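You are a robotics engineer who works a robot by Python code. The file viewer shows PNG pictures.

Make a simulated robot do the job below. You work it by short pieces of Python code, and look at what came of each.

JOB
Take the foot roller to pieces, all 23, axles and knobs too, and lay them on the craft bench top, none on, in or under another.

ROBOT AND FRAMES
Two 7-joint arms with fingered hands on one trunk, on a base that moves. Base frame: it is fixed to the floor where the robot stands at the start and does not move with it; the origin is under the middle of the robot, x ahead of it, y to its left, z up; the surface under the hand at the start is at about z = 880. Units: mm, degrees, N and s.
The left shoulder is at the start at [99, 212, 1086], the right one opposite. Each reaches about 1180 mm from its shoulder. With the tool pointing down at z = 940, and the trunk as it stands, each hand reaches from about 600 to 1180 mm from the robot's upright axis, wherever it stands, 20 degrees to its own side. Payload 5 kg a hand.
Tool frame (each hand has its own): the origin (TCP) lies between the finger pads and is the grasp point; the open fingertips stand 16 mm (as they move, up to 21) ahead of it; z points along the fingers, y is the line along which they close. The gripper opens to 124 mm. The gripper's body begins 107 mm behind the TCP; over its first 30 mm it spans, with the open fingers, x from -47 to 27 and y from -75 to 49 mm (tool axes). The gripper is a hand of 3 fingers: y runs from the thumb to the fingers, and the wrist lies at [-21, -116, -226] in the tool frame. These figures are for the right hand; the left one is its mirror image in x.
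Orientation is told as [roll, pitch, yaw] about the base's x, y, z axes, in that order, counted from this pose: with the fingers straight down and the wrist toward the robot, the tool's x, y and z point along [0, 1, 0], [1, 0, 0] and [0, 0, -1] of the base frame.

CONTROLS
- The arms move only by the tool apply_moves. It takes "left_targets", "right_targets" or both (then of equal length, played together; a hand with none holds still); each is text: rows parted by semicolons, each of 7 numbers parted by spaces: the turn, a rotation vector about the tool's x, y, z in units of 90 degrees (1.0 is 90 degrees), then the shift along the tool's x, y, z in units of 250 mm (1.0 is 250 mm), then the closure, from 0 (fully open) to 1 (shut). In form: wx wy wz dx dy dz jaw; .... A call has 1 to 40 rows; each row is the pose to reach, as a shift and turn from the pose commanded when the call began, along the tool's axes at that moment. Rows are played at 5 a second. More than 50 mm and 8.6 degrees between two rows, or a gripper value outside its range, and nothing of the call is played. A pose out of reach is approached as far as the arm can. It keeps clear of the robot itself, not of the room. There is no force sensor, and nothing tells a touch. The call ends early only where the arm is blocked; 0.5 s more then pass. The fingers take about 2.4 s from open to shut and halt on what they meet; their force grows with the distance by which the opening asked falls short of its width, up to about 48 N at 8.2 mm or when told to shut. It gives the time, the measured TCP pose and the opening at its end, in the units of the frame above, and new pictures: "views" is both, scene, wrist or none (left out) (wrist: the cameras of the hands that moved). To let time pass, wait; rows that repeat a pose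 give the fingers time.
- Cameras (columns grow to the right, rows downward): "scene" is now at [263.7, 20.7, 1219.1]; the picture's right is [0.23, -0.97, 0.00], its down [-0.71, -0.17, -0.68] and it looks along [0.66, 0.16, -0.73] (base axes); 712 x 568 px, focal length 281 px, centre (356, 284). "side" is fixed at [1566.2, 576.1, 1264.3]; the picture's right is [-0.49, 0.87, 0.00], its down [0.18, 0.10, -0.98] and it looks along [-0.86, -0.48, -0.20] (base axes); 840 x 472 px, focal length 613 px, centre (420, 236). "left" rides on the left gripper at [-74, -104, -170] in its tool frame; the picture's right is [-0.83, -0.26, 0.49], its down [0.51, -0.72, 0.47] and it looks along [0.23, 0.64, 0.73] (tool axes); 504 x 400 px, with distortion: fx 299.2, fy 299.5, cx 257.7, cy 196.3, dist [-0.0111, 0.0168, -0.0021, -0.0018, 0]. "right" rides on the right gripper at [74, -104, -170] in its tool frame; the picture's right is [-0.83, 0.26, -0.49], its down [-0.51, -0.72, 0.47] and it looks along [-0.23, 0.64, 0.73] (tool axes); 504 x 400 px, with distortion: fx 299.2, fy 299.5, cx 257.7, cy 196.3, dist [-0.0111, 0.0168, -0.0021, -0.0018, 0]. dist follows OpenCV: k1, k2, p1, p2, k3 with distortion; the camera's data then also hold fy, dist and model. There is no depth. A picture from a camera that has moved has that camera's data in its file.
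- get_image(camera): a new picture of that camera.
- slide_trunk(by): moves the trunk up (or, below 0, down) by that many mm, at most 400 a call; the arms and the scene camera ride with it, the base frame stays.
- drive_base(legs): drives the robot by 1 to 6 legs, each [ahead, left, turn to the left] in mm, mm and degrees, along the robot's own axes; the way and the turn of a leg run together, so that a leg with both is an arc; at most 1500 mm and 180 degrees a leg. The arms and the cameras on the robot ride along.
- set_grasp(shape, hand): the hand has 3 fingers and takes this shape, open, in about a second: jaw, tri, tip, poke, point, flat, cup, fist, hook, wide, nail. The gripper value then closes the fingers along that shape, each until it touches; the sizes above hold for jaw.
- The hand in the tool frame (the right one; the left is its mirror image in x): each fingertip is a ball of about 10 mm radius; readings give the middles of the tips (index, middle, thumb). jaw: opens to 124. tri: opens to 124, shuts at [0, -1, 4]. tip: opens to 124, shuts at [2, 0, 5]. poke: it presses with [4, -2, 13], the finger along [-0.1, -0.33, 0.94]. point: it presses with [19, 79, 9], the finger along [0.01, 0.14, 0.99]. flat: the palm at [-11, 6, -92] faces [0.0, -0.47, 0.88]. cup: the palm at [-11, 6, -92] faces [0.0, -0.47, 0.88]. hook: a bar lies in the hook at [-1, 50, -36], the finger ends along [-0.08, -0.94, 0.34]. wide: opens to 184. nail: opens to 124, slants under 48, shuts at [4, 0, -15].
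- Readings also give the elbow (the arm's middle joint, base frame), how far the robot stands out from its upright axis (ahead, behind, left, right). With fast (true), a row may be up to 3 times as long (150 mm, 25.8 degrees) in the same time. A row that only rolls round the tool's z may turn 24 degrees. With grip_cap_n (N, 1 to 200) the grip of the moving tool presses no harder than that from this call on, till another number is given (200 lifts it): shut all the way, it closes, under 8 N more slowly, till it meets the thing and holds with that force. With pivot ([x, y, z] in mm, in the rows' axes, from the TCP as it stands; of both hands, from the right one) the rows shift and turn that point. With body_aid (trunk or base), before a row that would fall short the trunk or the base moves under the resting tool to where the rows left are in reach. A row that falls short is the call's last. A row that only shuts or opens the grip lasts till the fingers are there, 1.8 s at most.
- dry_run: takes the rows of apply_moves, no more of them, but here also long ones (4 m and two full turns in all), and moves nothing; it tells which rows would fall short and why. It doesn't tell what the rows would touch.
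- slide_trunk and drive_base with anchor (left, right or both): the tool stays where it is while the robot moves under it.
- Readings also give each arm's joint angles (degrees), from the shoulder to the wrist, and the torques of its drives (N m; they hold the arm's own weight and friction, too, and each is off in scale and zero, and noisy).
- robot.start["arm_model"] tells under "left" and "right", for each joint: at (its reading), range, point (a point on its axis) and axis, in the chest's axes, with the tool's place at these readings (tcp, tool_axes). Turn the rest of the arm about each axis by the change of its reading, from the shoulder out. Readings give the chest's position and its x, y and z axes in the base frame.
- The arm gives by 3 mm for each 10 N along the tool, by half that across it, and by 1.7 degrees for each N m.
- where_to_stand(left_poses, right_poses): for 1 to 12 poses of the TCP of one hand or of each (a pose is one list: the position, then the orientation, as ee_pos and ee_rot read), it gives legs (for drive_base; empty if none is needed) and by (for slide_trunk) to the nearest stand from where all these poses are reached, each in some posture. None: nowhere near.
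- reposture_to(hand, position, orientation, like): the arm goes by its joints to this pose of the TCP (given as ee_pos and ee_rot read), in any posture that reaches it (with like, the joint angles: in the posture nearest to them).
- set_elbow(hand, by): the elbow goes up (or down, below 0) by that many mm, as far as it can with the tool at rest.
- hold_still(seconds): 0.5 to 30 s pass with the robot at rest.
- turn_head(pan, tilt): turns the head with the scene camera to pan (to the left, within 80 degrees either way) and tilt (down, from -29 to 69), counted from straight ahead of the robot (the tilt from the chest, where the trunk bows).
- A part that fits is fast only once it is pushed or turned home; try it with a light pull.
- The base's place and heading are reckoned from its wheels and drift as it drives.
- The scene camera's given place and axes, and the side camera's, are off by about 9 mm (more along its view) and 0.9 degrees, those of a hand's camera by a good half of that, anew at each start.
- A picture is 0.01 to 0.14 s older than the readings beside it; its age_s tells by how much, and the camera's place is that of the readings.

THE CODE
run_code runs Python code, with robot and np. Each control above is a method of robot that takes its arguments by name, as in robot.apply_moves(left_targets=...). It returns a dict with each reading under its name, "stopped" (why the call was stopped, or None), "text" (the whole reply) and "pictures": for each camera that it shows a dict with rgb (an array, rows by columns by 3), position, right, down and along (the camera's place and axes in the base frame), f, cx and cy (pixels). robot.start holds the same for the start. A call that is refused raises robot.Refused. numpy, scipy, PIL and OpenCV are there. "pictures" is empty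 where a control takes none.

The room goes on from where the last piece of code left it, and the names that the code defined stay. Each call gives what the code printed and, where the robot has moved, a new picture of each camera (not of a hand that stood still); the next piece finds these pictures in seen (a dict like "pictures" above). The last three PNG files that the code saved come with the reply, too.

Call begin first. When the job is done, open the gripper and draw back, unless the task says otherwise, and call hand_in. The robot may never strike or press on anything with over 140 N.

Request:
begin()

```text
The code runs in /workdir/runs/start0.
time: 0.0
left_ee_pos: [508.6, 466.0, 1143.1]
left_ee_rot: [0.0, 0.0, 0.0]
left_finger_gap: 123.9
left_shape: jaw
left_fingertips: [[-9.1, 70.6, 3.3], [16.2, 70.9, 5.0], [-0.6, -71.8, 2.7]]
left_joint angles: [41.5, 86.0, 40.5, 124.6, 92.2, -99.2, 32.4]
left_joint torques: [8.94, 27.52, 12.02, -4.11, -0.19, 1.47, 0.42]
left_elbow: [124.3, 689.2, 1077.4]
right_ee_pos: [845.1, -127.7, 1193.5]
right_ee_rot: [0.1, -0.1, 0.0]
right_finger_gap: 123.6
right_shape: jaw
right_fingertips: [[9.9, 70.5, 3.1], [-16.0, 71.4, 5.3], [0.2, -71.9, 1.9]]
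right_joint angles: [121.5, 21.9, -36.4, 87.4, 45.3, -115.2, 36.1]
right_joint torques: [46.08, 0.81, 11.02, 3.19, -0.43, 1.29, 0.21]
right_elbow: [551.8, -372.0, 1078.2]
trunk travel left (down, up): [-275.0, 288.0]
robot x, y, heading: [3.3, 0.5, -0.0]
stands out: [941.0, 297.0, 773.0, 464.0]
chest position: [82.4, -0.7, 1097.3]
chest axes: [[0.8074, 0.0, -0.59], [0.0, 1.0, 0.0], [0.59, 0.0, 0.8074]]
head pan, tilt: [13.6, 47.0]
at 0 s; pictures: scene, right, left, side
```

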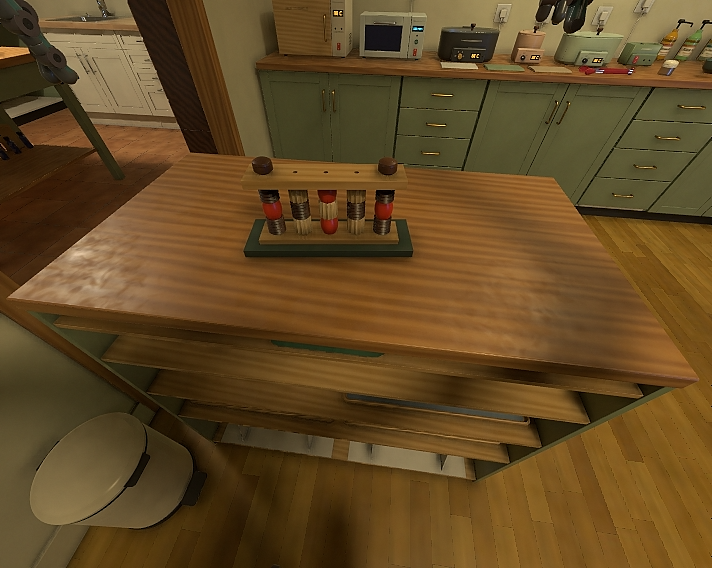

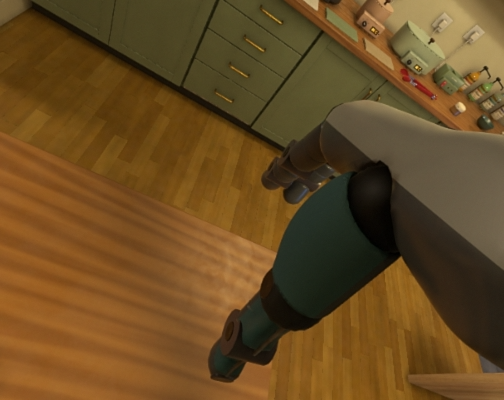

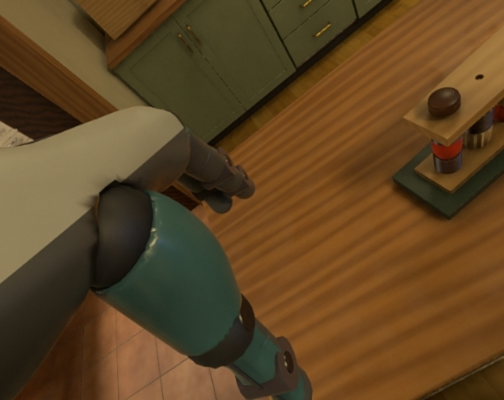

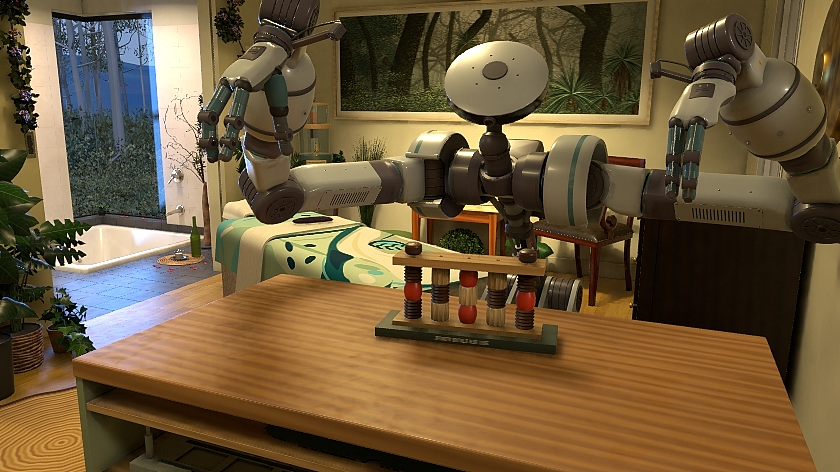

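```python
from PIL import Image
import json, cv2
s=robot.start
print(s.keys())
print(s['text'])
for k,p in s['pictures'].items():
    print(k,{a:(b if a!='rgb' else b.shape) for a,b in p.items()})
def crop(p,box,sc,name):
    rgb=p['rgb'] if isinstance(p,dict) else p
    im=Image.fromarray(rgb).crop(box); im=im.resize((im.width*sc,im.height*sc),Image.LANCZOS); im.save(name)
crop(s['pictures']['scene'],(230,140,430,270),6,'a.png')
crop(s['pictures']['side'],(365,225,575,365),6,'b.png')
print(s['arm_model'])
```

```text
dict_keys(['stopped', 'text', 'time', 'left_ee_pos', 'left_ee_rot', 'left_finger_gap', 'left_shape', 'left_fingertips', 'left_joint angles', 'left_joint torques', 'left_elbow', 'right_ee_pos', 'right_ee_rot', 'right_finger_gap', 'right_shape', 'right_fingertips', 'right_joint angles', 'right_joint torques', 'right_elbow', 'trunk travel left (down, up)', 'robot x, y, heading', 'stands out', 'chest position', 'chest axes', 'head pan, tilt', 'pictures', 'arm_model'])
time: 0.0
left_ee_pos: [508.6, 466.0, 1143.1]
left_ee_rot: [0.0, 0.0, 0.0]
left_finger_gap: 123.9
left_shape: jaw
left_fingertips: [[-9.1, 70.6, 3.3], [16.2, 70.9, 5.0], [-0.6, -71.8, 2.7]]
left_joint angles: [41.5, 86.0, 40.5, 124.6, 92.2, -99.2, 32.4]
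left_joint torques: [8.94, 27.52, 12.02, -4.11, -0.19, 1.47, 0.42]
left_elbow: [124.3, 689.2, 1077.4]
right_ee_pos: [845.1, -127.7, 1193.5]
right_ee_rot: [0.1, -0.1, 0.0]
right_finger_gap: 123.6
right_shape: jaw
right_fingertips: [[9.9, 70.5, 3.1], [-16.0, 71.4, 5.3], [0.2, -71.9, 1.9]]
right_joint angles: [121.5, 21.9, -36.4, 87.4, 45.3, -115.2, 36.1]
right_joint torques: [46.08, 0.81, 11.02, 3.19, -0.43, 1.29, 0.21]
right_elbow: [551.8, -372.0, 1078.2]
trunk travel left (down, up): [-275.0, 288.0]
robot x, y, heading: [3.3, 0.5, -0.0]
stands out: [941.0, 297.0, 773.0, 464.0]
chest position: [82.4, -0.7, 1097.3]
chest axes: [[0.8074, 0.0, -0.59], [0.0, 1.0, 0.0], [0.59, 0.0, 0.8074]]
head pan, tilt: [13.6, 47.0]
scene {'position': array([ 263.7,   20.7, 1219.1]), 'right': array([ 0.2349, -0.972 ,  0.    ]), 'down': array([-0.7111, -0.1719, -0.6817]), 'along': array([ 0.6627,  0.1602, -0.7316]), 'f': 281.4, 'cx': 356.0, 'cy': 284.0, 'age_s': 0.108, 'rgb': (568, 712, 3)}
right {'position': array([ 741.3,  -53.5, 1363. ]), 'right': array([ 0.2632, -0.8289,  0.4937]), 'down': array([-0.7215, -0.5088, -0.4698]), 'along': array([ 0.6405, -0.2325, -0.7318]), 'f': 299.2, 'cx': 257.7, 'cy': 196.3, 'fy': 299.5, 'dist': array([-0.0111,  0.0168, -0.0021, -0.0018,  0.    ]), 'model': 'radial', 'age_s': 0.118, 'rgb': (400, 504, 3)}
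left {'position': array([ 405.2,  392.1, 1314.1]), 'right': array([-0.2621, -0.8309, -0.4907]), 'down': array([-0.7232,  0.5059, -0.4702]), 'along': array([ 0.639 ,  0.2317, -0.7335]), 'f': 299.2, 'cx': 257.7, 'cy': 196.3, 'fy': 299.5, 'dist': array([-0.0111,  0.0168, -0.0021, -0.0018,  0.    ]), 'model': 'radial', 'age_s': 0.117, 'rgb': (400, 504, 3)}
side {'position': array([1566.2,  576.1, 1264.3]), 'right': array([-0.4866,  0.8736,  0.    ]), 'down': array([ 0.1771,  0.0986, -0.9792]), 'along': array([-0.8555, -0.4765, -0.2027]), 'f': 613.1, 'cx': 420.0, 'cy': 236.0, 'age_s': 0.102, 'rgb': (472, 840, 3)}
{'left': {'at': [41.52, 85.96, 40.53, 124.58, 92.18, -99.22, 32.37], 'range': [[-66.0, 170.0], [-23.0, 147.0], [-147.0, 147.0], [2.0, 144.0], [-164.0, 164.0], [-115.0, 115.0], [-172.0, 172.0]], 'point': [[20.0, 127.9, 0.0], [20.0, 211.7, 0.0], [26.7, 354.9, -7.6], [47.4, 690.6, 10.3], [64.1, 646.3, 148.2], [90.6, 487.6, 401.7], [143.2, 487.6, 385.8]], 'axis': [[0.0, -1.0, 0.0], [0.7488, 0.0, 0.6628], [-0.0467, -0.9975, 0.0528], [0.9891, -0.0536, -0.137], [-0.0883, 0.5285, -0.8444], [-0.1552, -0.8446, -0.5124], [-0.9571, 0.0, 0.2898]], 'slides': [False, False, False, False, False, False, False], 'tcp': [317.1, 466.3, 288.0], 'tool_axes': [[0.0, 1.0, 0.0], [0.8074, 0.0, 0.5899], [0.5899, 0.0, -0.8074]]}, 'right': {'at': [121.5, 21.93, -36.45, 87.42, 45.32, -115.17, 36.14], 'range': [[-66.0, 170.0], [-23.0, 147.0], [-147.0, 147.0], [2.0, 144.0], [-164.0, 164.0], [-115.0, 115.0], [-172.0, 172.0]], 'point': [[20.0, -128.0, 0.0], [20.0, -211.7, 0.0], [133.5, -265.3, 69.5], [390.1, -370.6, 260.6], [391.3, -309.5, 393.0], [332.6, -149.3, 640.1], [385.3, -149.3, 624.2]], 'axis': [[0.0, -1.0, 0.0], [0.5224, 0.0, -0.8527], [0.791, -0.3735, 0.4846], [-0.5666, -0.7462, 0.3496], [-0.1952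, 0.5337, 0.8229], [0.1708, -0.8077, 0.5644], [0.9571, 0.0, -0.2897]], 'slides': [False, False, False, False, False, False, False], 'tcp': [559.2, -127.9, 526.3], 'tool_axes': [[0.0001, 1.0, 0.0002], [0.8074, -0.0002, 0.59], [0.59, 0.0001, -0.8074]]}}
at 0 s; pictures: a.png, b.png
```

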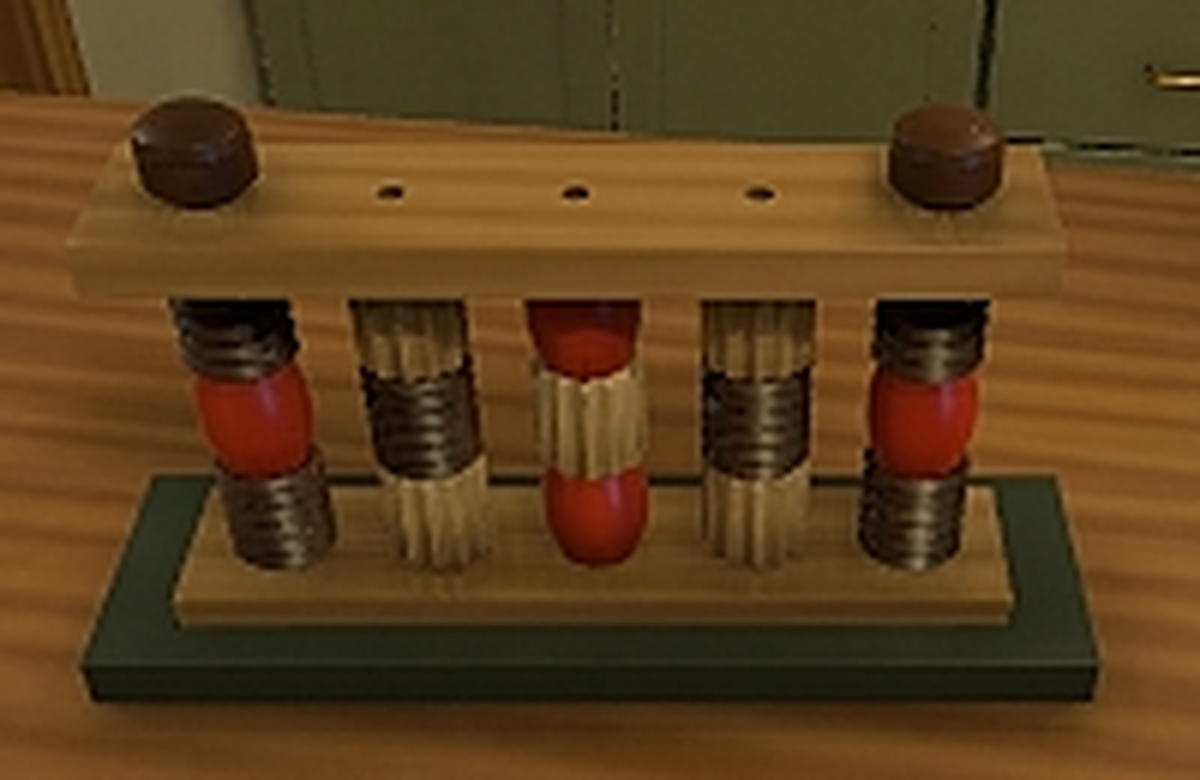

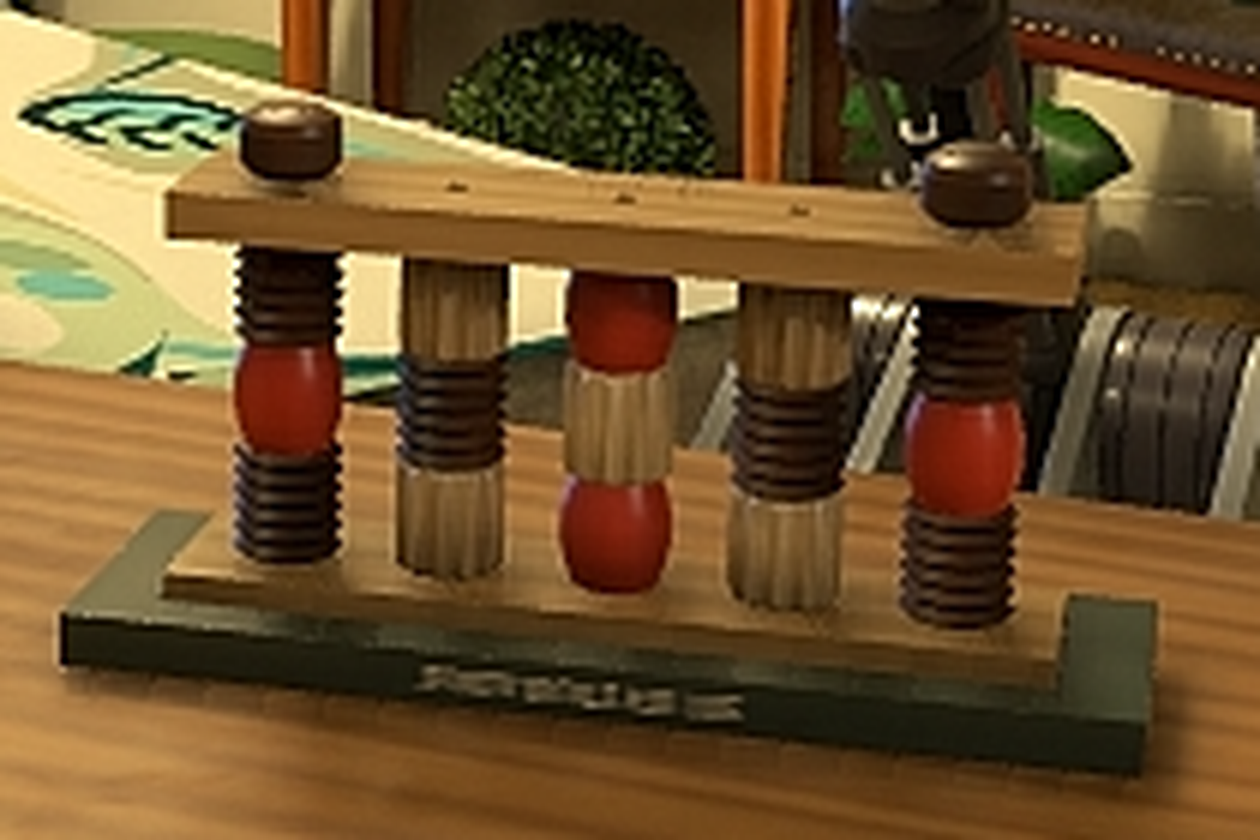

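```python
from scipy.spatial.transform import Rotation as Rot
np.set_printoptions(precision=1,suppress=True,linewidth=150)
R0=np.array([[0,1,0],[1,0,0],[0,0,-1.]]).T
def rpy2R(r): return Rot.from_euler('xyz',r,degrees=True).as_matrix()@R0
def R2rpy(R): return Rot.from_matrix(R@R0.T).as_euler('xyz',degrees=True)
def camR(p):
    M=np.array([p['right'],p['down'],p['along']],float).T
    U,_,V=np.linalg.svd(M); return U@V
def Kd(p):
    return np.array([[p['f'],0,p['cx']],[0,p.get('fy',p['f']),p['cy']],[0,0,1.]]), np.array(p.get('dist',np.zeros(5)),float)
def ray(p,u,v):
    K,d=Kd(p); x=cv2.undistortPoints(np.array([[[u,v]]],float),K,d)[0,0]
    r=camR(p)@np.array([x[0],x[1],1]); return np.array(p['position'],float), r/np.linalg.norm(r)
def proj(p,X):
    X=np.atleast_2d(np.array(X,float)); K,d=Kd(p)
    Xc=(X-p['position'])@camR(p)
    return cv2.projectPoints(Xc,np.zeros(3),np.zeros(3),K,d)[0][:,0]
def onz(p,u,v,z):
    o,r=ray(p,u,v); return o+r*(z-o[2])/r[2]
def tri(obs):
    A=np.zeros((3,3));b=np.zeros(3);rs=[ray(*o) for o in obs]
    for o,r in rs:
        M=np.eye(3)-np.outer(r,r);A+=M;b+=M@o
    X=np.linalg.solve(A,b)
    return X,[round(float(np.linalg.norm(np.cross(X-o,r))),1) for o,r in rs]
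sc=s['pictures']['scene'];sd=s['pictures']['side'];lf=s['pictures']['left']
A=lambda x,y:(sc,230+x/6,140+y/6)
B=lambda x,y:(sd,365+x/6,225+y/6)
for n,a,b in [('h2',(391,192),(799,211)),('h3',(576,192),(625,199)),('h4',(760,193),(457,187)),('knobL',(192,122),(977,160)),('knobR',(946,125),(291,115)),
  ('top farL',(130,143),(1077,255)),('top farR',(1040,146),(167,195)),('hold farL',(155,477),(1146,724)),('hold farR',(1056,477),(62,614)),('hold nearL',(82,665),(1157,602)),('hold nearR',(1098,667),(158,512))]:
    print(n,*tri([A(*a),B(*b)]))
print('table')
for a,b in [((189,153),None),((553,178),(74,360)),((697,380),(286,279)),((9,297),(766,337))]:
    print(onz(sc,*a,880), tri([(sc,*a),(sd,*b)]) if b else '')
crop(lf,(380,30,504,230),6,'a.png')
```

```text
h2 [ 648.8  210.8 1020.9] [1.2, 1.2]
h3 [ 659.3  164.1 1021.2] [0.6, 0.6]
h4 [ 669.9  117.8 1021.3] [0.0, 0.0]
knobL [ 639.6  257.5 1038.3] [1.7, 1.7]
knobR [ 682.1   72.3 1038.8] [1.3, 1.3]
top farL [ 661.   292.  1020.7] [2.7, 2.7]
top farR [ 716.5   51.5 1020.6] [0.8, 0.8]
hold farL [672.8 321.7 901.9] [0.2, 0.2]
hold farR [743.6  33.7 902.3] [2.2, 2.2]
hold nearL [581.4 297.4 902.1] [0.0, 0.0]
hold nearR [652.7  10.1 901.5] [3.0, 3.0]
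table
[963.1 689.6 880. ] 
[1045.8 -304.7  880. ] (array([1054.1, -310.8,  882.8]), [6.8, 6.8])
[ 511.6 -357.9  880. ] (array([ 515.7, -364.5,  876.2]), [1.6, 1.6])
[414.8 621.  880. ] (array([412.9, 611.1, 884.1]), [1.3, 1.3])
at 0 s; pictures: a.png
```

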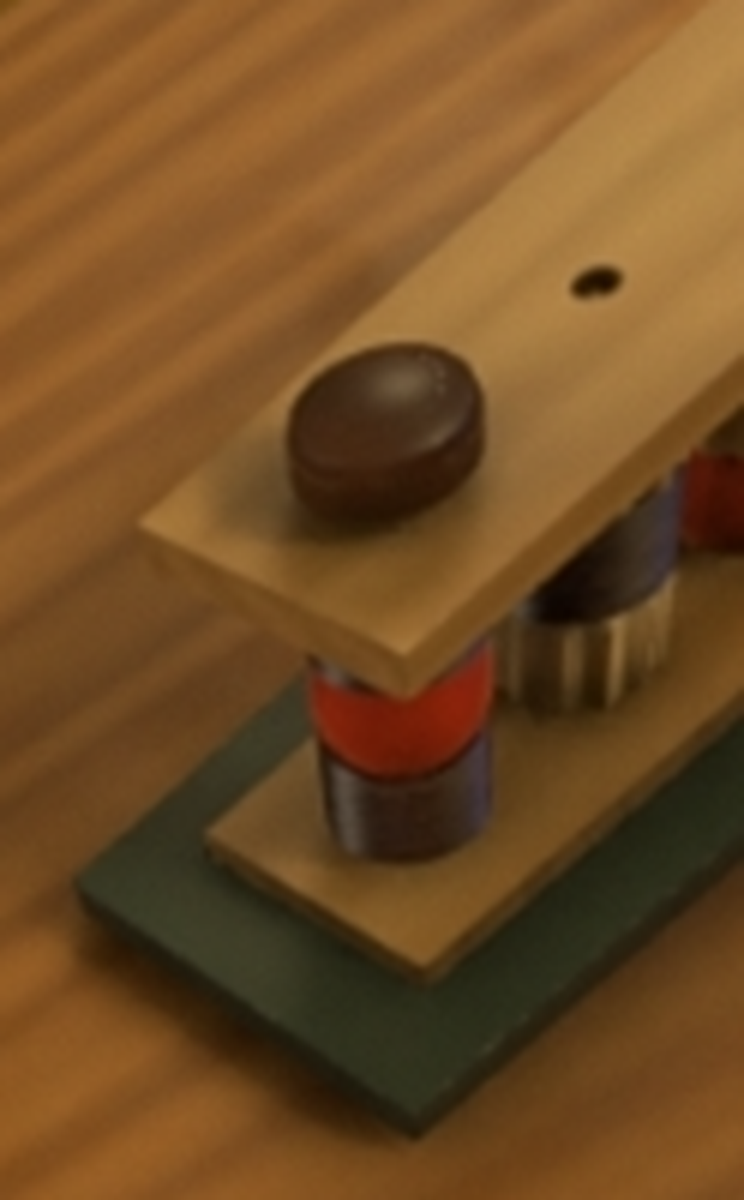

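```python
last=dict(s)
CMD={h:[np.array(s[h+'_ee_pos'],float),rpy2R(s[h+'_ee_rot']),0.0] for h in('left','right')}
def sync(h):
    CMD[h][0]=np.array(last[h+'_ee_pos'],float);CMD[h][1]=rpy2R(last[h+'_ee_rot'])
def upd(r):
    global last
    if 'left_ee_pos' in r or 'right_ee_pos' in r: last={**last,**r}
    if r.get('stopped'): print('STOPPED:',r['stopped'])
    return r
def st(h):
    print(h,'t',last['time'],'pos',np.array(last[h+'_ee_pos']),'rot',np.array(last[h+'_ee_rot']),'gap',last[h+'_finger_gap'],'err',np.array(last[h+'_ee_pos'])-CMD[h][0],'q',np.array(last[h+'_joint angles']))
def path(h,wps,step=40,astep=7.5):
    p,R,j=CMD[h]; out=[]
    for w in wps:
        p1=p if w.get('p') is None else np.array(w['p'],float)
        if 'd' in w: p1=p1+np.array(w['d'],float)
        R1=R if w.get('R') is None else (np.array(w['R']) if np.ndim(w['R'])==2 else rpy2R(w['R']))
        j1=w.get('j',j)
        rv=Rot.from_matrix(R.T@R1).as_rotvec()
        n=max(w.get('n',1),int(np.ceil(np.linalg.norm(p1-p)/w.get('step',step)-1e-6)),int(np.ceil(np.degrees(np.linalg.norm(rv))/w.get('astep',astep)-1e-6)))
        for i in range(1,n+1):
            t=i/n; out.append((p+(p1-p)*t,R@Rot.from_rotvec(rv*t).as_matrix(),j+(j1-j)*t if w.get('jramp') else j1))
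        p,R,j=p1,R1,j1
    return out
def rows(h,ps):
    p0,Rr,_=CMD[h]
    return '; '.join(' '.join('%.5f'%v for v in [*(Rot.from_matrix(Rr.T@R).as_rotvec()/(np.pi/2)),*(Rr.T@(p-p0)/250),j]) for p,R,j in ps)
def go(h,*wps,views='none',show=True,step=40,astep=7.5,**kw):
    ps=path(h,wps,step,astep)
    while ps:
        c,ps=ps[:40],ps[40:]
        a={h+'_targets':rows(h,c)}
        if views!='none' and not ps: a['views']=views
        r=upd(robot.apply_moves(**a,**kw))
        CMD[h]=[c[-1][0].copy(),c[-1][1].copy(),c[-1][2]]
        e=np.linalg.norm(np.array(r[h+'_ee_pos'])-CMD[h][0])
        if r.get('stopped') or e>12 or 'short' in r['text']:
            print(r['text']); sync(h); raise RuntimeError('move problem')
    if show: st(h)
    return r
def dry(h,*wps):
    ps=path(h,wps,step=150,astep=25)
    r=robot.dry_run(**{h+'_targets':rows(h,ps)}); print(r['text']); return r
YAW=12.8
dry('right',dict(p=[682,72,1130],R=[0,0,YAW]),dict(p=[682,72,1030]),dict(p=[640,257,1030]),dict(p=[640,257,920]),dict(p=[600,-250,900]),dict(p=[950,-250,900]))
dry('left',dict(p=[640,257,1130],R=[0,0,YAW]),dict(p=[640,257,1030]),dict(p=[682,72,1030]),dict(p=[682,72,920]),dict(p=[550,550,900]),dict(p=[900,550,900]))
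```

```text
every row is in reach
right fingertips at the last pose, as now bent (base frame): [[1016.0, -226.0, 895.0], [1022.0, -251.0, 894.0], [879.0, -267.0, 898.0]]
every row is in reach
left fingertips at the last pose, as now bent (base frame): [[971.0, 557.0, 896.0], [966.0, 582.0, 895.0], [830.0, 534.0, 898.0]]
at 0 s; pictures: scene, side
```

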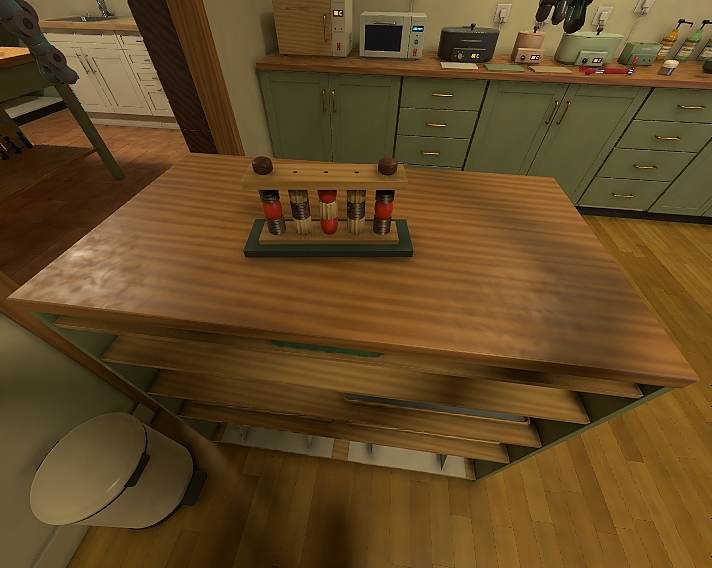

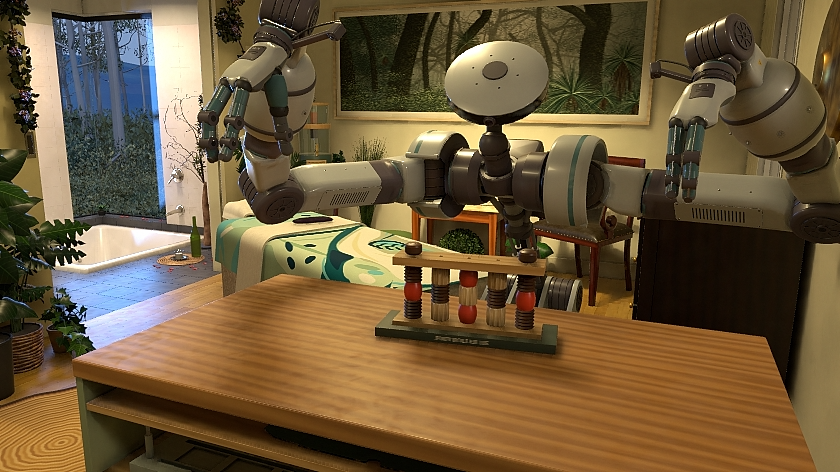

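```python
V=[]
def snap(h,store=True):
    r=robot.get_image(camera=h); p=r['pictures'][h]
    if h in CMD:
        p['tp']=np.array(last[h+'_ee_pos'],float);p['tR']=rpy2R(last[h+'_ee_rot']);p['hand']=h
    if store: V.append(p)
    return p
def mosaic(ims,name,cols=2,sc=1):
    ims=[i['rgb'] if isinstance(i,dict) else i for i in ims]
    H=max(i.shape[0] for i in ims);W=max(i.shape[1] for i in ims)
    rws=(len(ims)+cols-1)//cols; M=np.zeros((rws*H,cols*W,3),np.uint8)
    for k,i in enumerate(ims): M[k//cols*H:k//cols*H+i.shape[0],k%cols*W:k%cols*W+i.shape[1]]=i
    im=Image.fromarray(M)
    if sc!=1: im=im.resize((int(im.width*sc),int(im.height*sc)),Image.LANCZOS)
    im.save(name)
for p,R in [([700,0,1130],[0,0,YAW]),([690,70,1090],[0,0,YAW]),([660,160,1090],[0,0,YAW]),([740,120,1100],[0,0,45])]:
    go('right',dict(p=p,R=R)); snap('right')
mosaic(V,'a.png',2,1.5)
```

```text
right t 2.3 pos [ 698.3    1.  1130.6] rot [-0.3  0.  12.6] gap 123.8 err [-1.7  1.   0.6] q [ 130.9   30.8  -61.7  110.8   70.5 -101.6   60. ]
right t 3.5 pos [ 689.6   69.7 1090.9] rot [-0.4  0.  12.6] gap 123.8 err [-0.4 -0.3  0.9] q [ 129.3   24.2  -65.4  111.    66.2 -101.2   66.2]
right t 5.1 pos [ 658.2  161.  1088.3] rot [-0.1  0.1 12.7] gap 123.8 err [-1.8  1.  -1.7] q [ 134.6   15.   -70.4  107.5   67.6 -100.6   74. ]
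right t 7.1 pos [ 741.   118.9 1097. ] rot [ 0.4  0.1 44.9] gap 123.8 err [ 1.  -1.1 -3. ] q [128.8  21.4 -64.4  97.   77.4 -83.9  29.4]
at 7 s; pictures: scene, right, side, a.png
```

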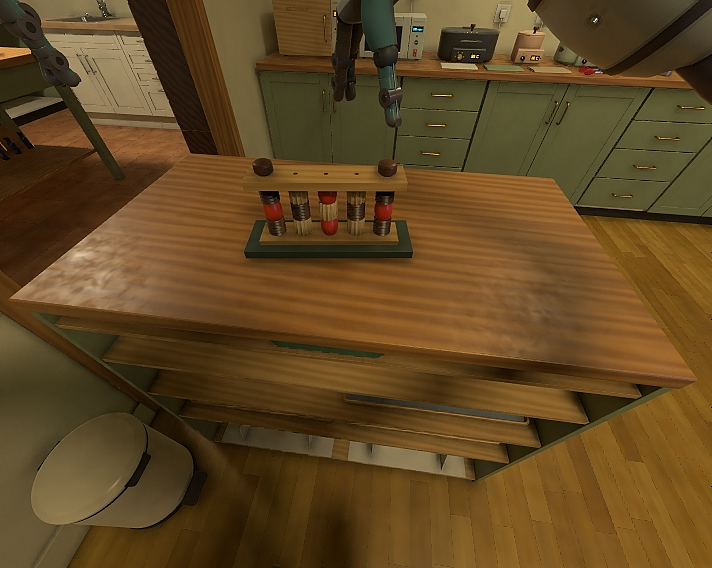

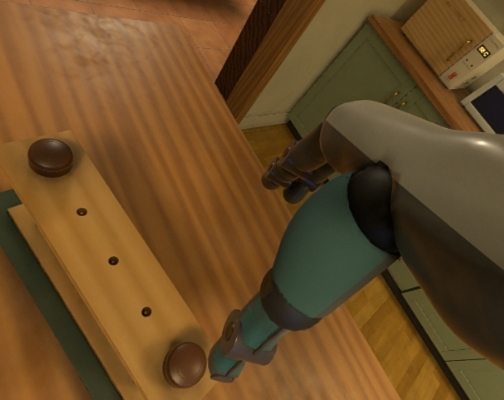

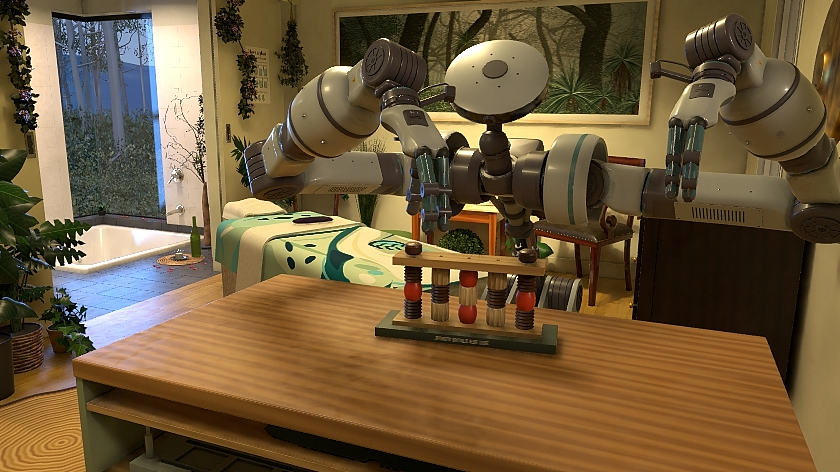

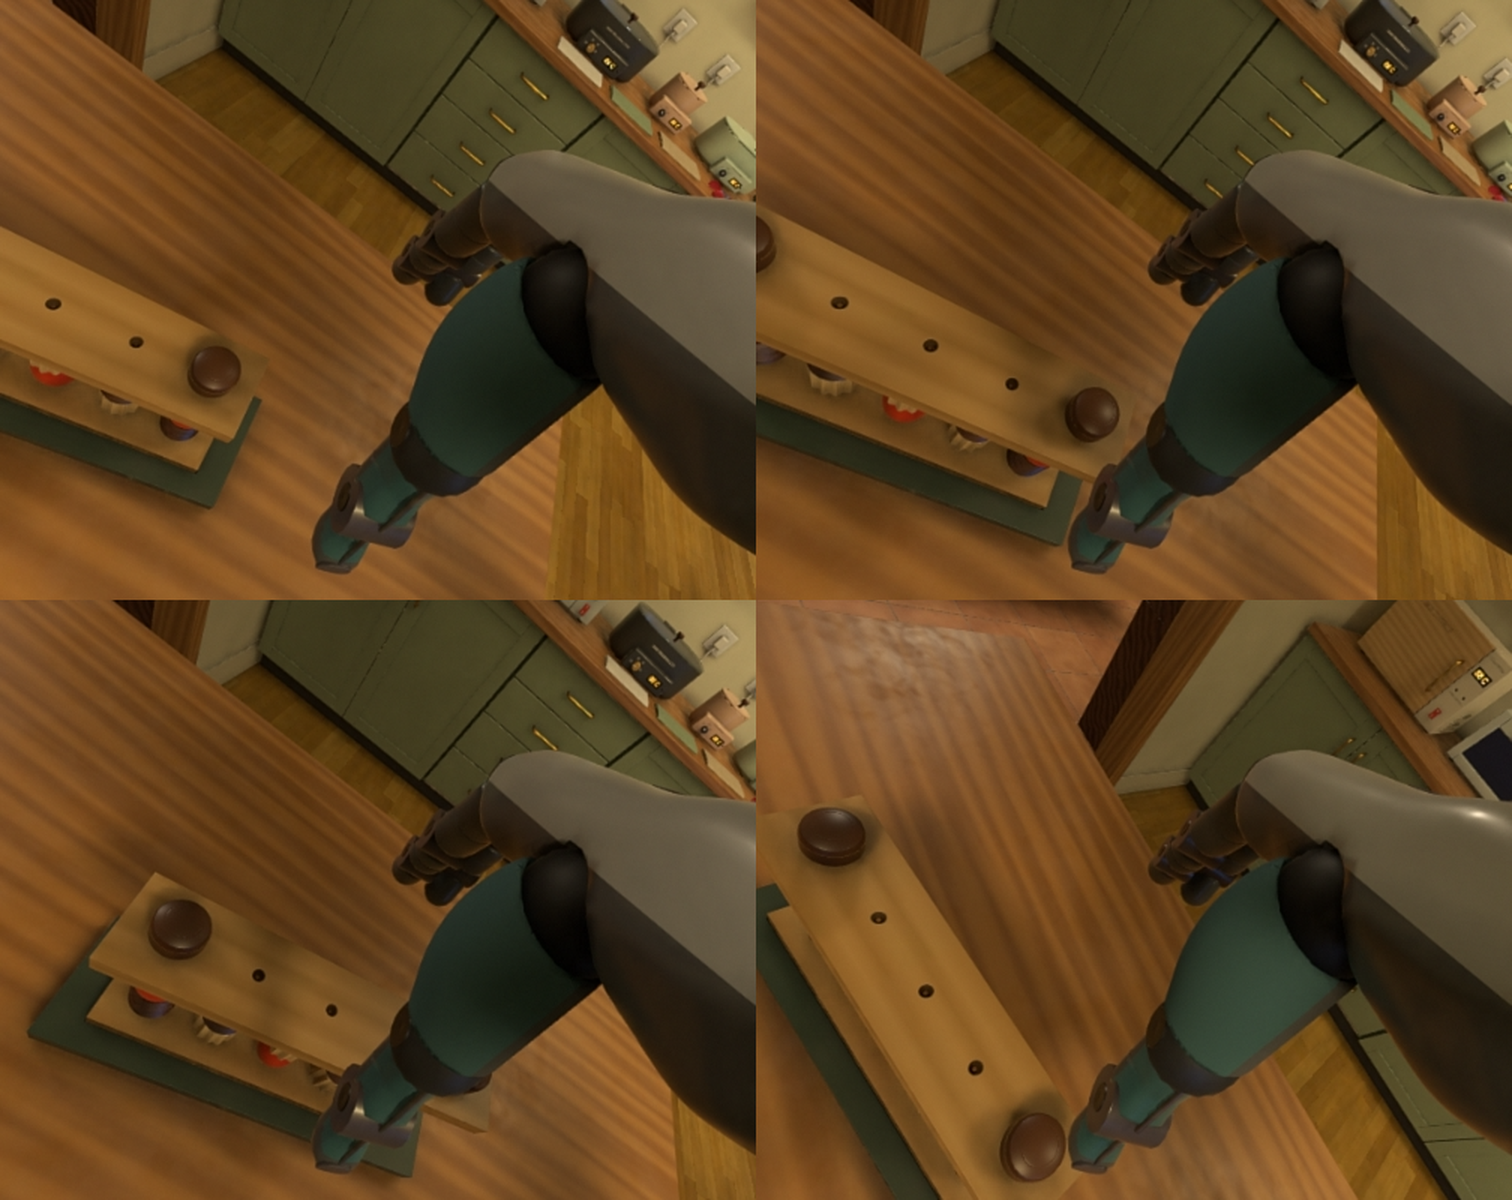

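```python
def hold(t=0.5):
    return upd(robot.hold_still(seconds=t))
hold();st('right')
V.clear(); snap('right')
for p,R in [([700,110,1110],[0,0,80]),([680,100,1110],[-20,0,45]),([640,90,1110],[0,-25,12]),([650,100,1110],[0,0,-20]),([700,90,1110],[0,15,10]),([660,110,1100],[20,0,12]),([660,110,1180],[0,0,12]),([680,90,1085],[0,0,12.8])]:
    r=robot.dry_run(right_targets=rows('right',path('right',[dict(p=p,R=R)],150,25)))
    if 'every row is in reach' not in r['text']: print(p,R,r['text']); continue
    go('right',dict(p=p,R=R),show=False); hold(0.7); st('right'); snap('right')
mosaic(V,'a.png',3,1)
```

```text
right t 7.6 pos [ 740.8  119.  1097. ] rot [ 0.4  0.1 44.9] gap 123.8 err [ 0.8 -1.  -3. ] q [128.8  21.4 -64.4  97.   77.4 -83.9  29.4]
right t 9.8 pos [ 699.8  108.6 1109.9] rot [ 0.2 -0.1 80.2] gap 123.8 err [-0.2 -1.4 -0.1] q [125.6  21.2 -57.9  93.8  96.2 -85.   -6. ]
right t 12.0 pos [ 680.2   99.4 1109.3] rot [-20.    0.3  45.1] gap 123.8 err [ 0.2 -0.6 -0.7] q [135.1  21.6 -69.4 110.4  68.  -93.5  33.4]
right t 14.5 pos [ 641.    88.9 1111. ] rot [  0.1 -25.   11.9] gap 123.8 err [ 1.  -1.1  1. ] q [ 131.    25.6  -68.8  129.5   44.9 -101.3   79.3]
right t 16.9 pos [ 649.9   99.2 1109.2] rot [ -0.1  -0.3 -20.1] gap 123.8 err [-0.1 -0.8 -0.8] q [ 150.2   17.3  -84.2  108.    80.3 -107.8  105.8]
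right t 19.1 pos [ 699.4   88.6 1109.5] rot [ 0.  15.1 10.1] gap 123.8 err [-0.6 -1.4 -0.5] q [143.8  21.  -79.2  95.6  88.3 -96.1  64.8]
right t 21.1 pos [ 658.9  109.  1099.1] rot [20.   0.1 12. ] gap 123.8 err [-1.1 -1.  -0.9] q [137.5  31.3 -73.9 115.3  76.9 -78.5  81.3]
right t 22.9 pos [ 659.5  110.5 1180.4] rot [-0.1  0.1 11.9] gap 123.8 err [-0.5  0.5  0.4] q [149.7  21.7 -76.5 104.8  81.9 -94.4  71.1]
right t 24.7 pos [ 680.2   88.  1087.6] rot [-0.2  0.  12.7] gap 123.8 err [ 0.2 -2.   2.6] q [143.8  25.9 -80.8 110.8  75.5 -89.3  72.5]
at 25 s; pictures: scene, right, side, a.png
```

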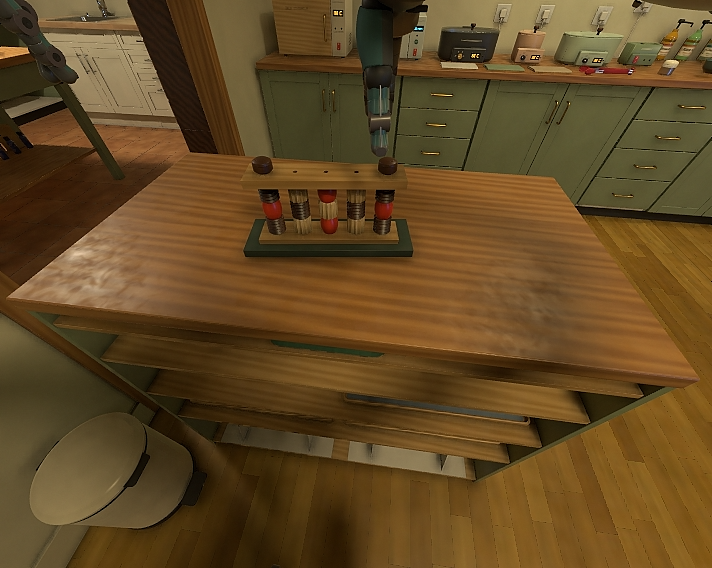

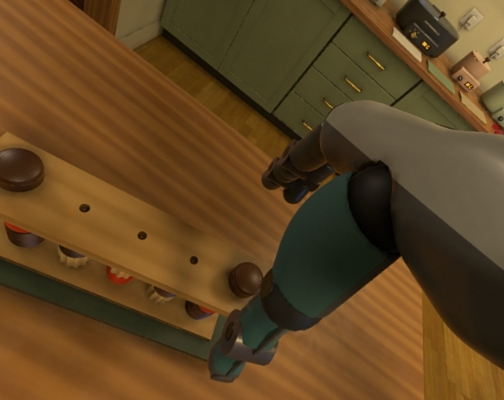

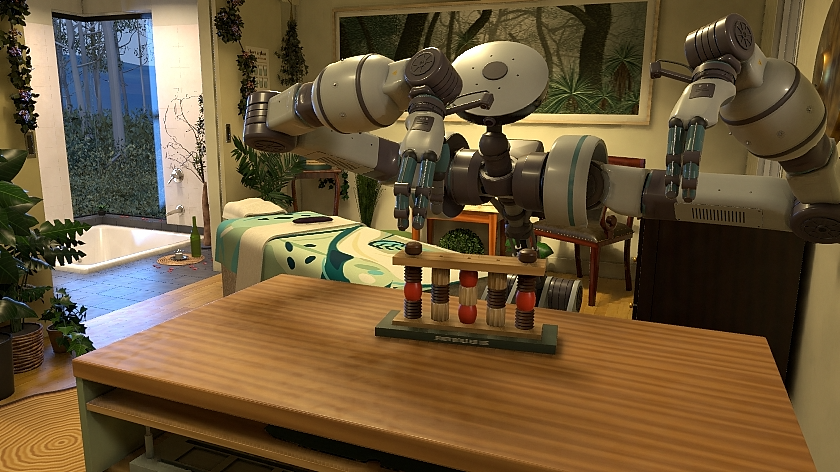

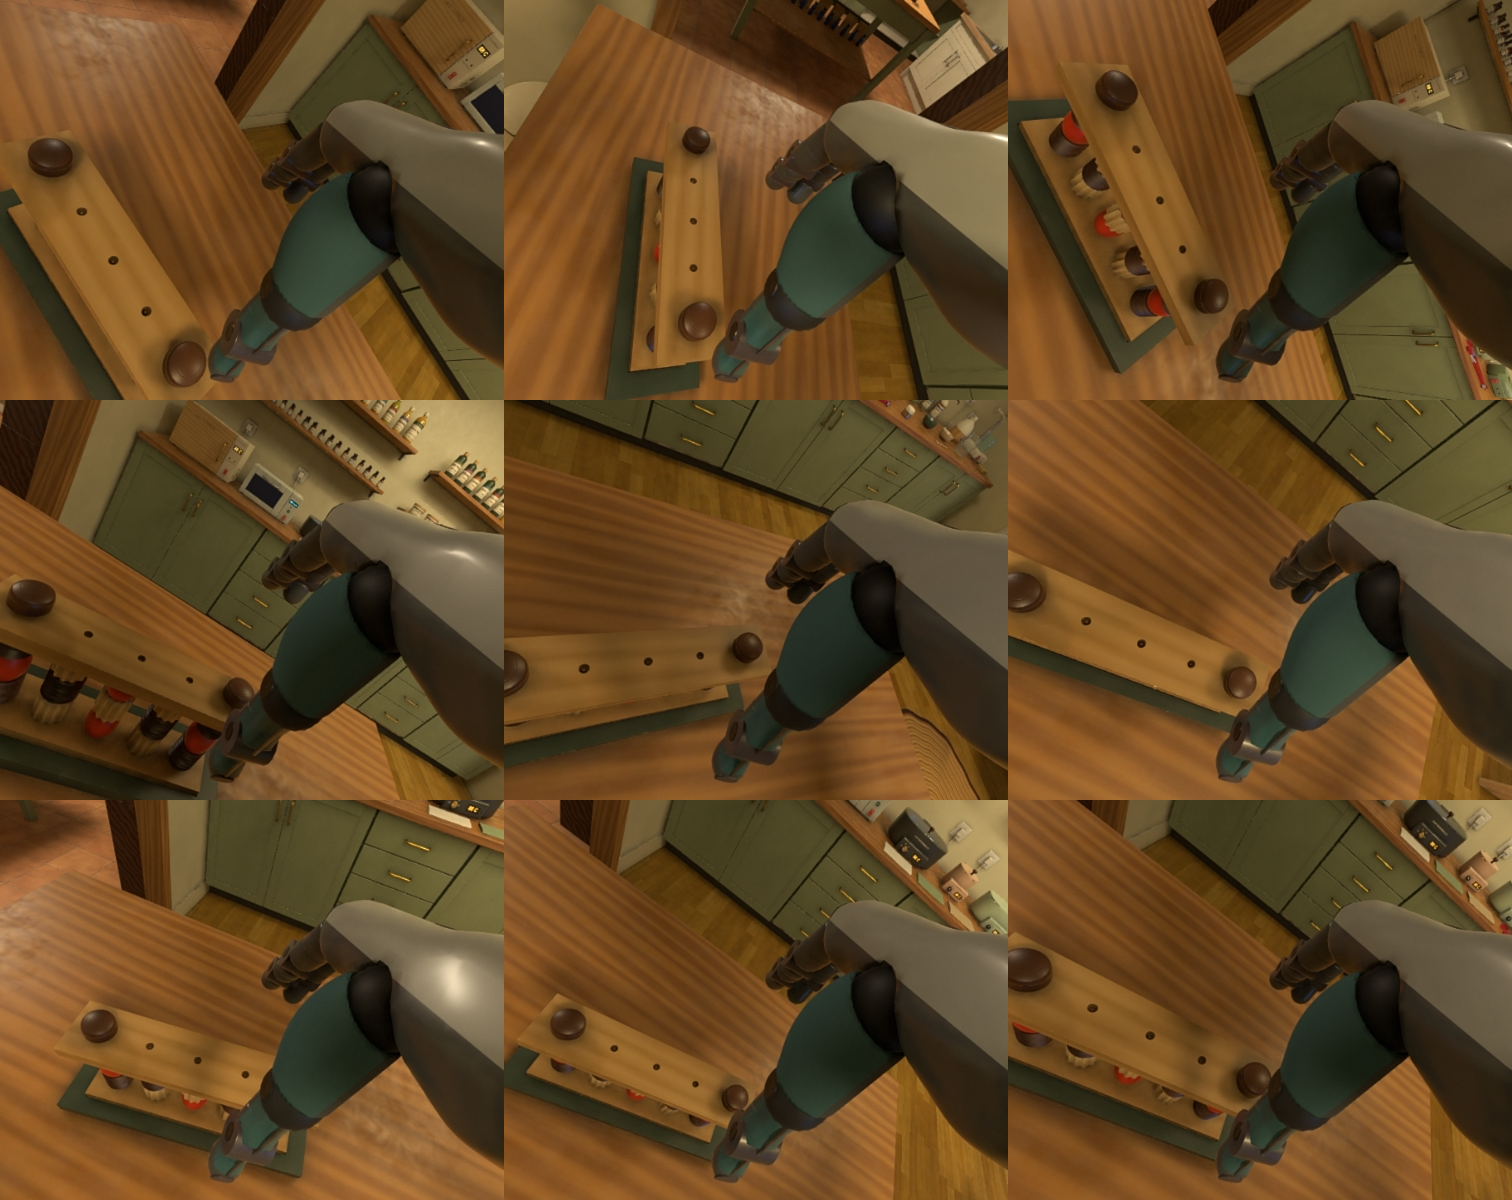

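```python
from scipy.optimize import least_squares
from scipy import ndimage as ndi
g=[[(82,211),(113,260),(146,311)],[(693,181),(693,221),(693,268)],[(1136,149),(1160,200),(1182,249)],
[(88,634),(142,658),(189,680)],[(584,668),(648,661),(700,655)],[(1086,621),(1141,643),(1191,664)],
[(150,1046),(197,1060),(245,1074)],[(614,1048),(656,1066),(695,1084)],[(1092,1008),(1150,1035),(1201,1060)]]
def darkc(p,u,v,r=9):
    u=int(round(u));v=int(round(v))
    G=p['rgb'][v-r:v+r+1,u-r:u+r+1,0].astype(float)
    bg=np.median(G); w=np.clip((bg*0.85-G)/(bg*0.25),0,1); 
    m=ndi.binary_fill_holes(w>0.5); w=np.maximum(w,ndi.binary_erosion(m))
    yy,xx=np.mgrid[-r:r+1,-r:r+1]
    return u+(w*xx).sum()/w.sum(), v+(w*yy).sum()/w.sum()
OB=[]
for k,(p,gg) in enumerate(zip(V,g)):
    for i,(u,v) in enumerate(gg):
        OB.append((k,i,*darkc(p,u-504*(k%3),v-400*(k//3))))
def corr(p,c):
    q=dict(p); Rc=camR(p); q['position']=np.array(p['position'])+Rc@c[:3]
    Rn=Rc@Rot.from_rotvec(np.radians(c[3:6])).as_matrix(); q['right'],q['down'],q['along']=Rn.T; return q
def res(x,wp=1):
    H=x[6:].reshape(-1,3); o=[]
    for k,i,u,v in OB: o+=list(proj(corr(V[k],x[:6]),H[i])[0]-[u,v])
    return np.r_[o,wp*x[:3]/5,wp*x[3:6]/0.5]
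x0=np.r_[np.zeros(6),648.8,210.8,1021,659.3,164,1021,670,118,1021]
for i in range(3): print(tri([(V[k],u,v) for k,j,u,v in OB if j==i]))
f=least_squares(res,x0); np.set_printoptions(precision=2)
print(f.x, np.sqrt(np.mean(f.fun[:-6]**2))); print(f.fun[:-6].reshape(-1,6))
print(np.sqrt(np.diag(np.linalg.inv(f.jac.T@f.jac))))
for p in V: print(p['tR'].T@(p['position']-p['tp']), Rot.from_matrix(p['tR'].T@camR(p)).as_rotvec(degrees=True))
```

```text
(array([ 650.8,  211. , 1024.2]), [0.7, 5.2, 3.3, 1.5, 3.5, 2.1, 1.5, 2.1, 1.5])
(array([ 662.8,  166.4, 1023.9]), [0.7, 5.1, 3.3, 1.1, 3.3, 2.0, 1.5, 2.0, 1.3])
(array([ 674.8,  121.9, 1023.4]), [0.8, 5.0, 3.4, 0.8, 3.3, 1.7, 1.5, 1.9, 0.9])
[   1.42    2.53   -5.63   -0.44    0.17   -0.18  649.25  208.82 1018.81  661.41  162.79 1018.84  673.56  116.82 1018.75] 0.5123290691190953
[[-0.39  0.09 -0.38  0.04 -0.41  0.01]
 [ 0.28  0.04  0.24 -0.06  0.19 -0.11]
 [-0.08  0.37  0.01  0.44  0.13  0.56]
 [ 1.21  1.19  0.9   0.94  0.74  0.74]
 [ 0.19  0.55  0.31  0.35  0.23  0.34]
 [ 0.05 -0.69  0.06 -0.53  0.18 -0.47]
 [-0.39 -0.09 -0.38  0.   -0.39 -0.01]
 [-0.11  0.04 -0.11  0.02 -0.23 -0.04]
 [-0.71 -1.29 -0.56 -1.16 -0.34 -0.99]]
[1.69 1.55 1.76 0.29 0.31 0.33 0.66 0.71 1.17 0.58 0.51 1.21 0.6  0.49 1.26]
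[  74.83 -103.95 -170.3 ] [-31.86  48.96 144.18]
[  75.36 -102.63 -169.22] [-31.93  48.82 144.27]
[  75.11 -102.23 -170.22] [-32.13  48.85 144.13]
[  75.66 -104.36 -170.13] [-31.79  48.96 144.23]
[  74.7  -104.08 -170.28] [-32.02  48.77 144.2 ]
[  73.69 -103.84 -169.3 ] [-31.81  48.77 144.17]
[  74.15 -103.98 -169.8 ] [-31.94  48.84 143.98]
[  73.22 -104.27 -169.45] [-31.69  48.79 144.07]
[  73.77 -104.82 -169.36] [-31.81  48.72 144.35]
at 25 s; pictures: none, as the robot has not moved
```

```python
CAL={'right':f.x[:6].copy(),'left':np.zeros(6),'scene':np.zeros(6),'side':np.zeros(6)}
H3=f.x[6:].reshape(3,3); C=H3.mean(0); U=(H3[0]-H3[2]);U[2]=0;PITCH=np.linalg.norm(U)/2;U/=np.linalg.norm(U);N=np.array([U[1],-U[0],0]);YAW=np.degrees(np.arctan2(N[1],N[0]))
print(C,U,N,YAW,PITCH)
def W(u,n,z): return np.array([C[0],C[1],0])+u*U+n*N+np.array([0,0,z])
def L(X): d=np.array(X)-[C[0],C[1],0]; return np.array([d@U,d@N,d[2]])
Vc=[corr(p,CAL['right']) for p in V]
def zoom(p,box,sc,pts=None,lines=None,grid=False):
    im=np.array(Image.fromarray(p['rgb']).crop(box).resize(((box[2]-box[0])*sc,(box[3]-box[1])*sc),Image.BICUBIC))
    im=(255*(im/255.)**0.75).astype(np.uint8)
    T=lambda X:(proj(p,X)+0.5-box[:2])*sc-0.5
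    if pts is not None:
        for a in T(pts): cv2.drawMarker(im,tuple(int(round(v)) for v in a),(0,255,255),cv2.MARKER_CROSS,9,1)
    for l in lines or []:
        cv2.polylines(im,[np.round(T(l)*16).astype(np.int32)],False,(0,255,0),1,cv2.LINE_AA,4)
    return im
def circ(c,r,n=32):
    t=np.linspace(0,2*np.pi,n+1); return np.array(c)+r*np.c_[np.cos(t),np.sin(t),0*t]
Image.fromarray(zoom(V[2],(0,40,260,390),4)).save('a.png')
Image.fromarray(zoom(V[6],(40,180,330,390),4)).save('b.png')
Image.fromarray(zoom(V[1],(80,100,260,400),4)).save('c.png')
```

```text
[ 661.41  162.81 1018.8 ] [-0.26  0.97  0.  ] [0.97 0.26 0.  ] 14.806940751977306 47.57801948628701
at 25 s; pictures: a.png, b.png, c.png
```

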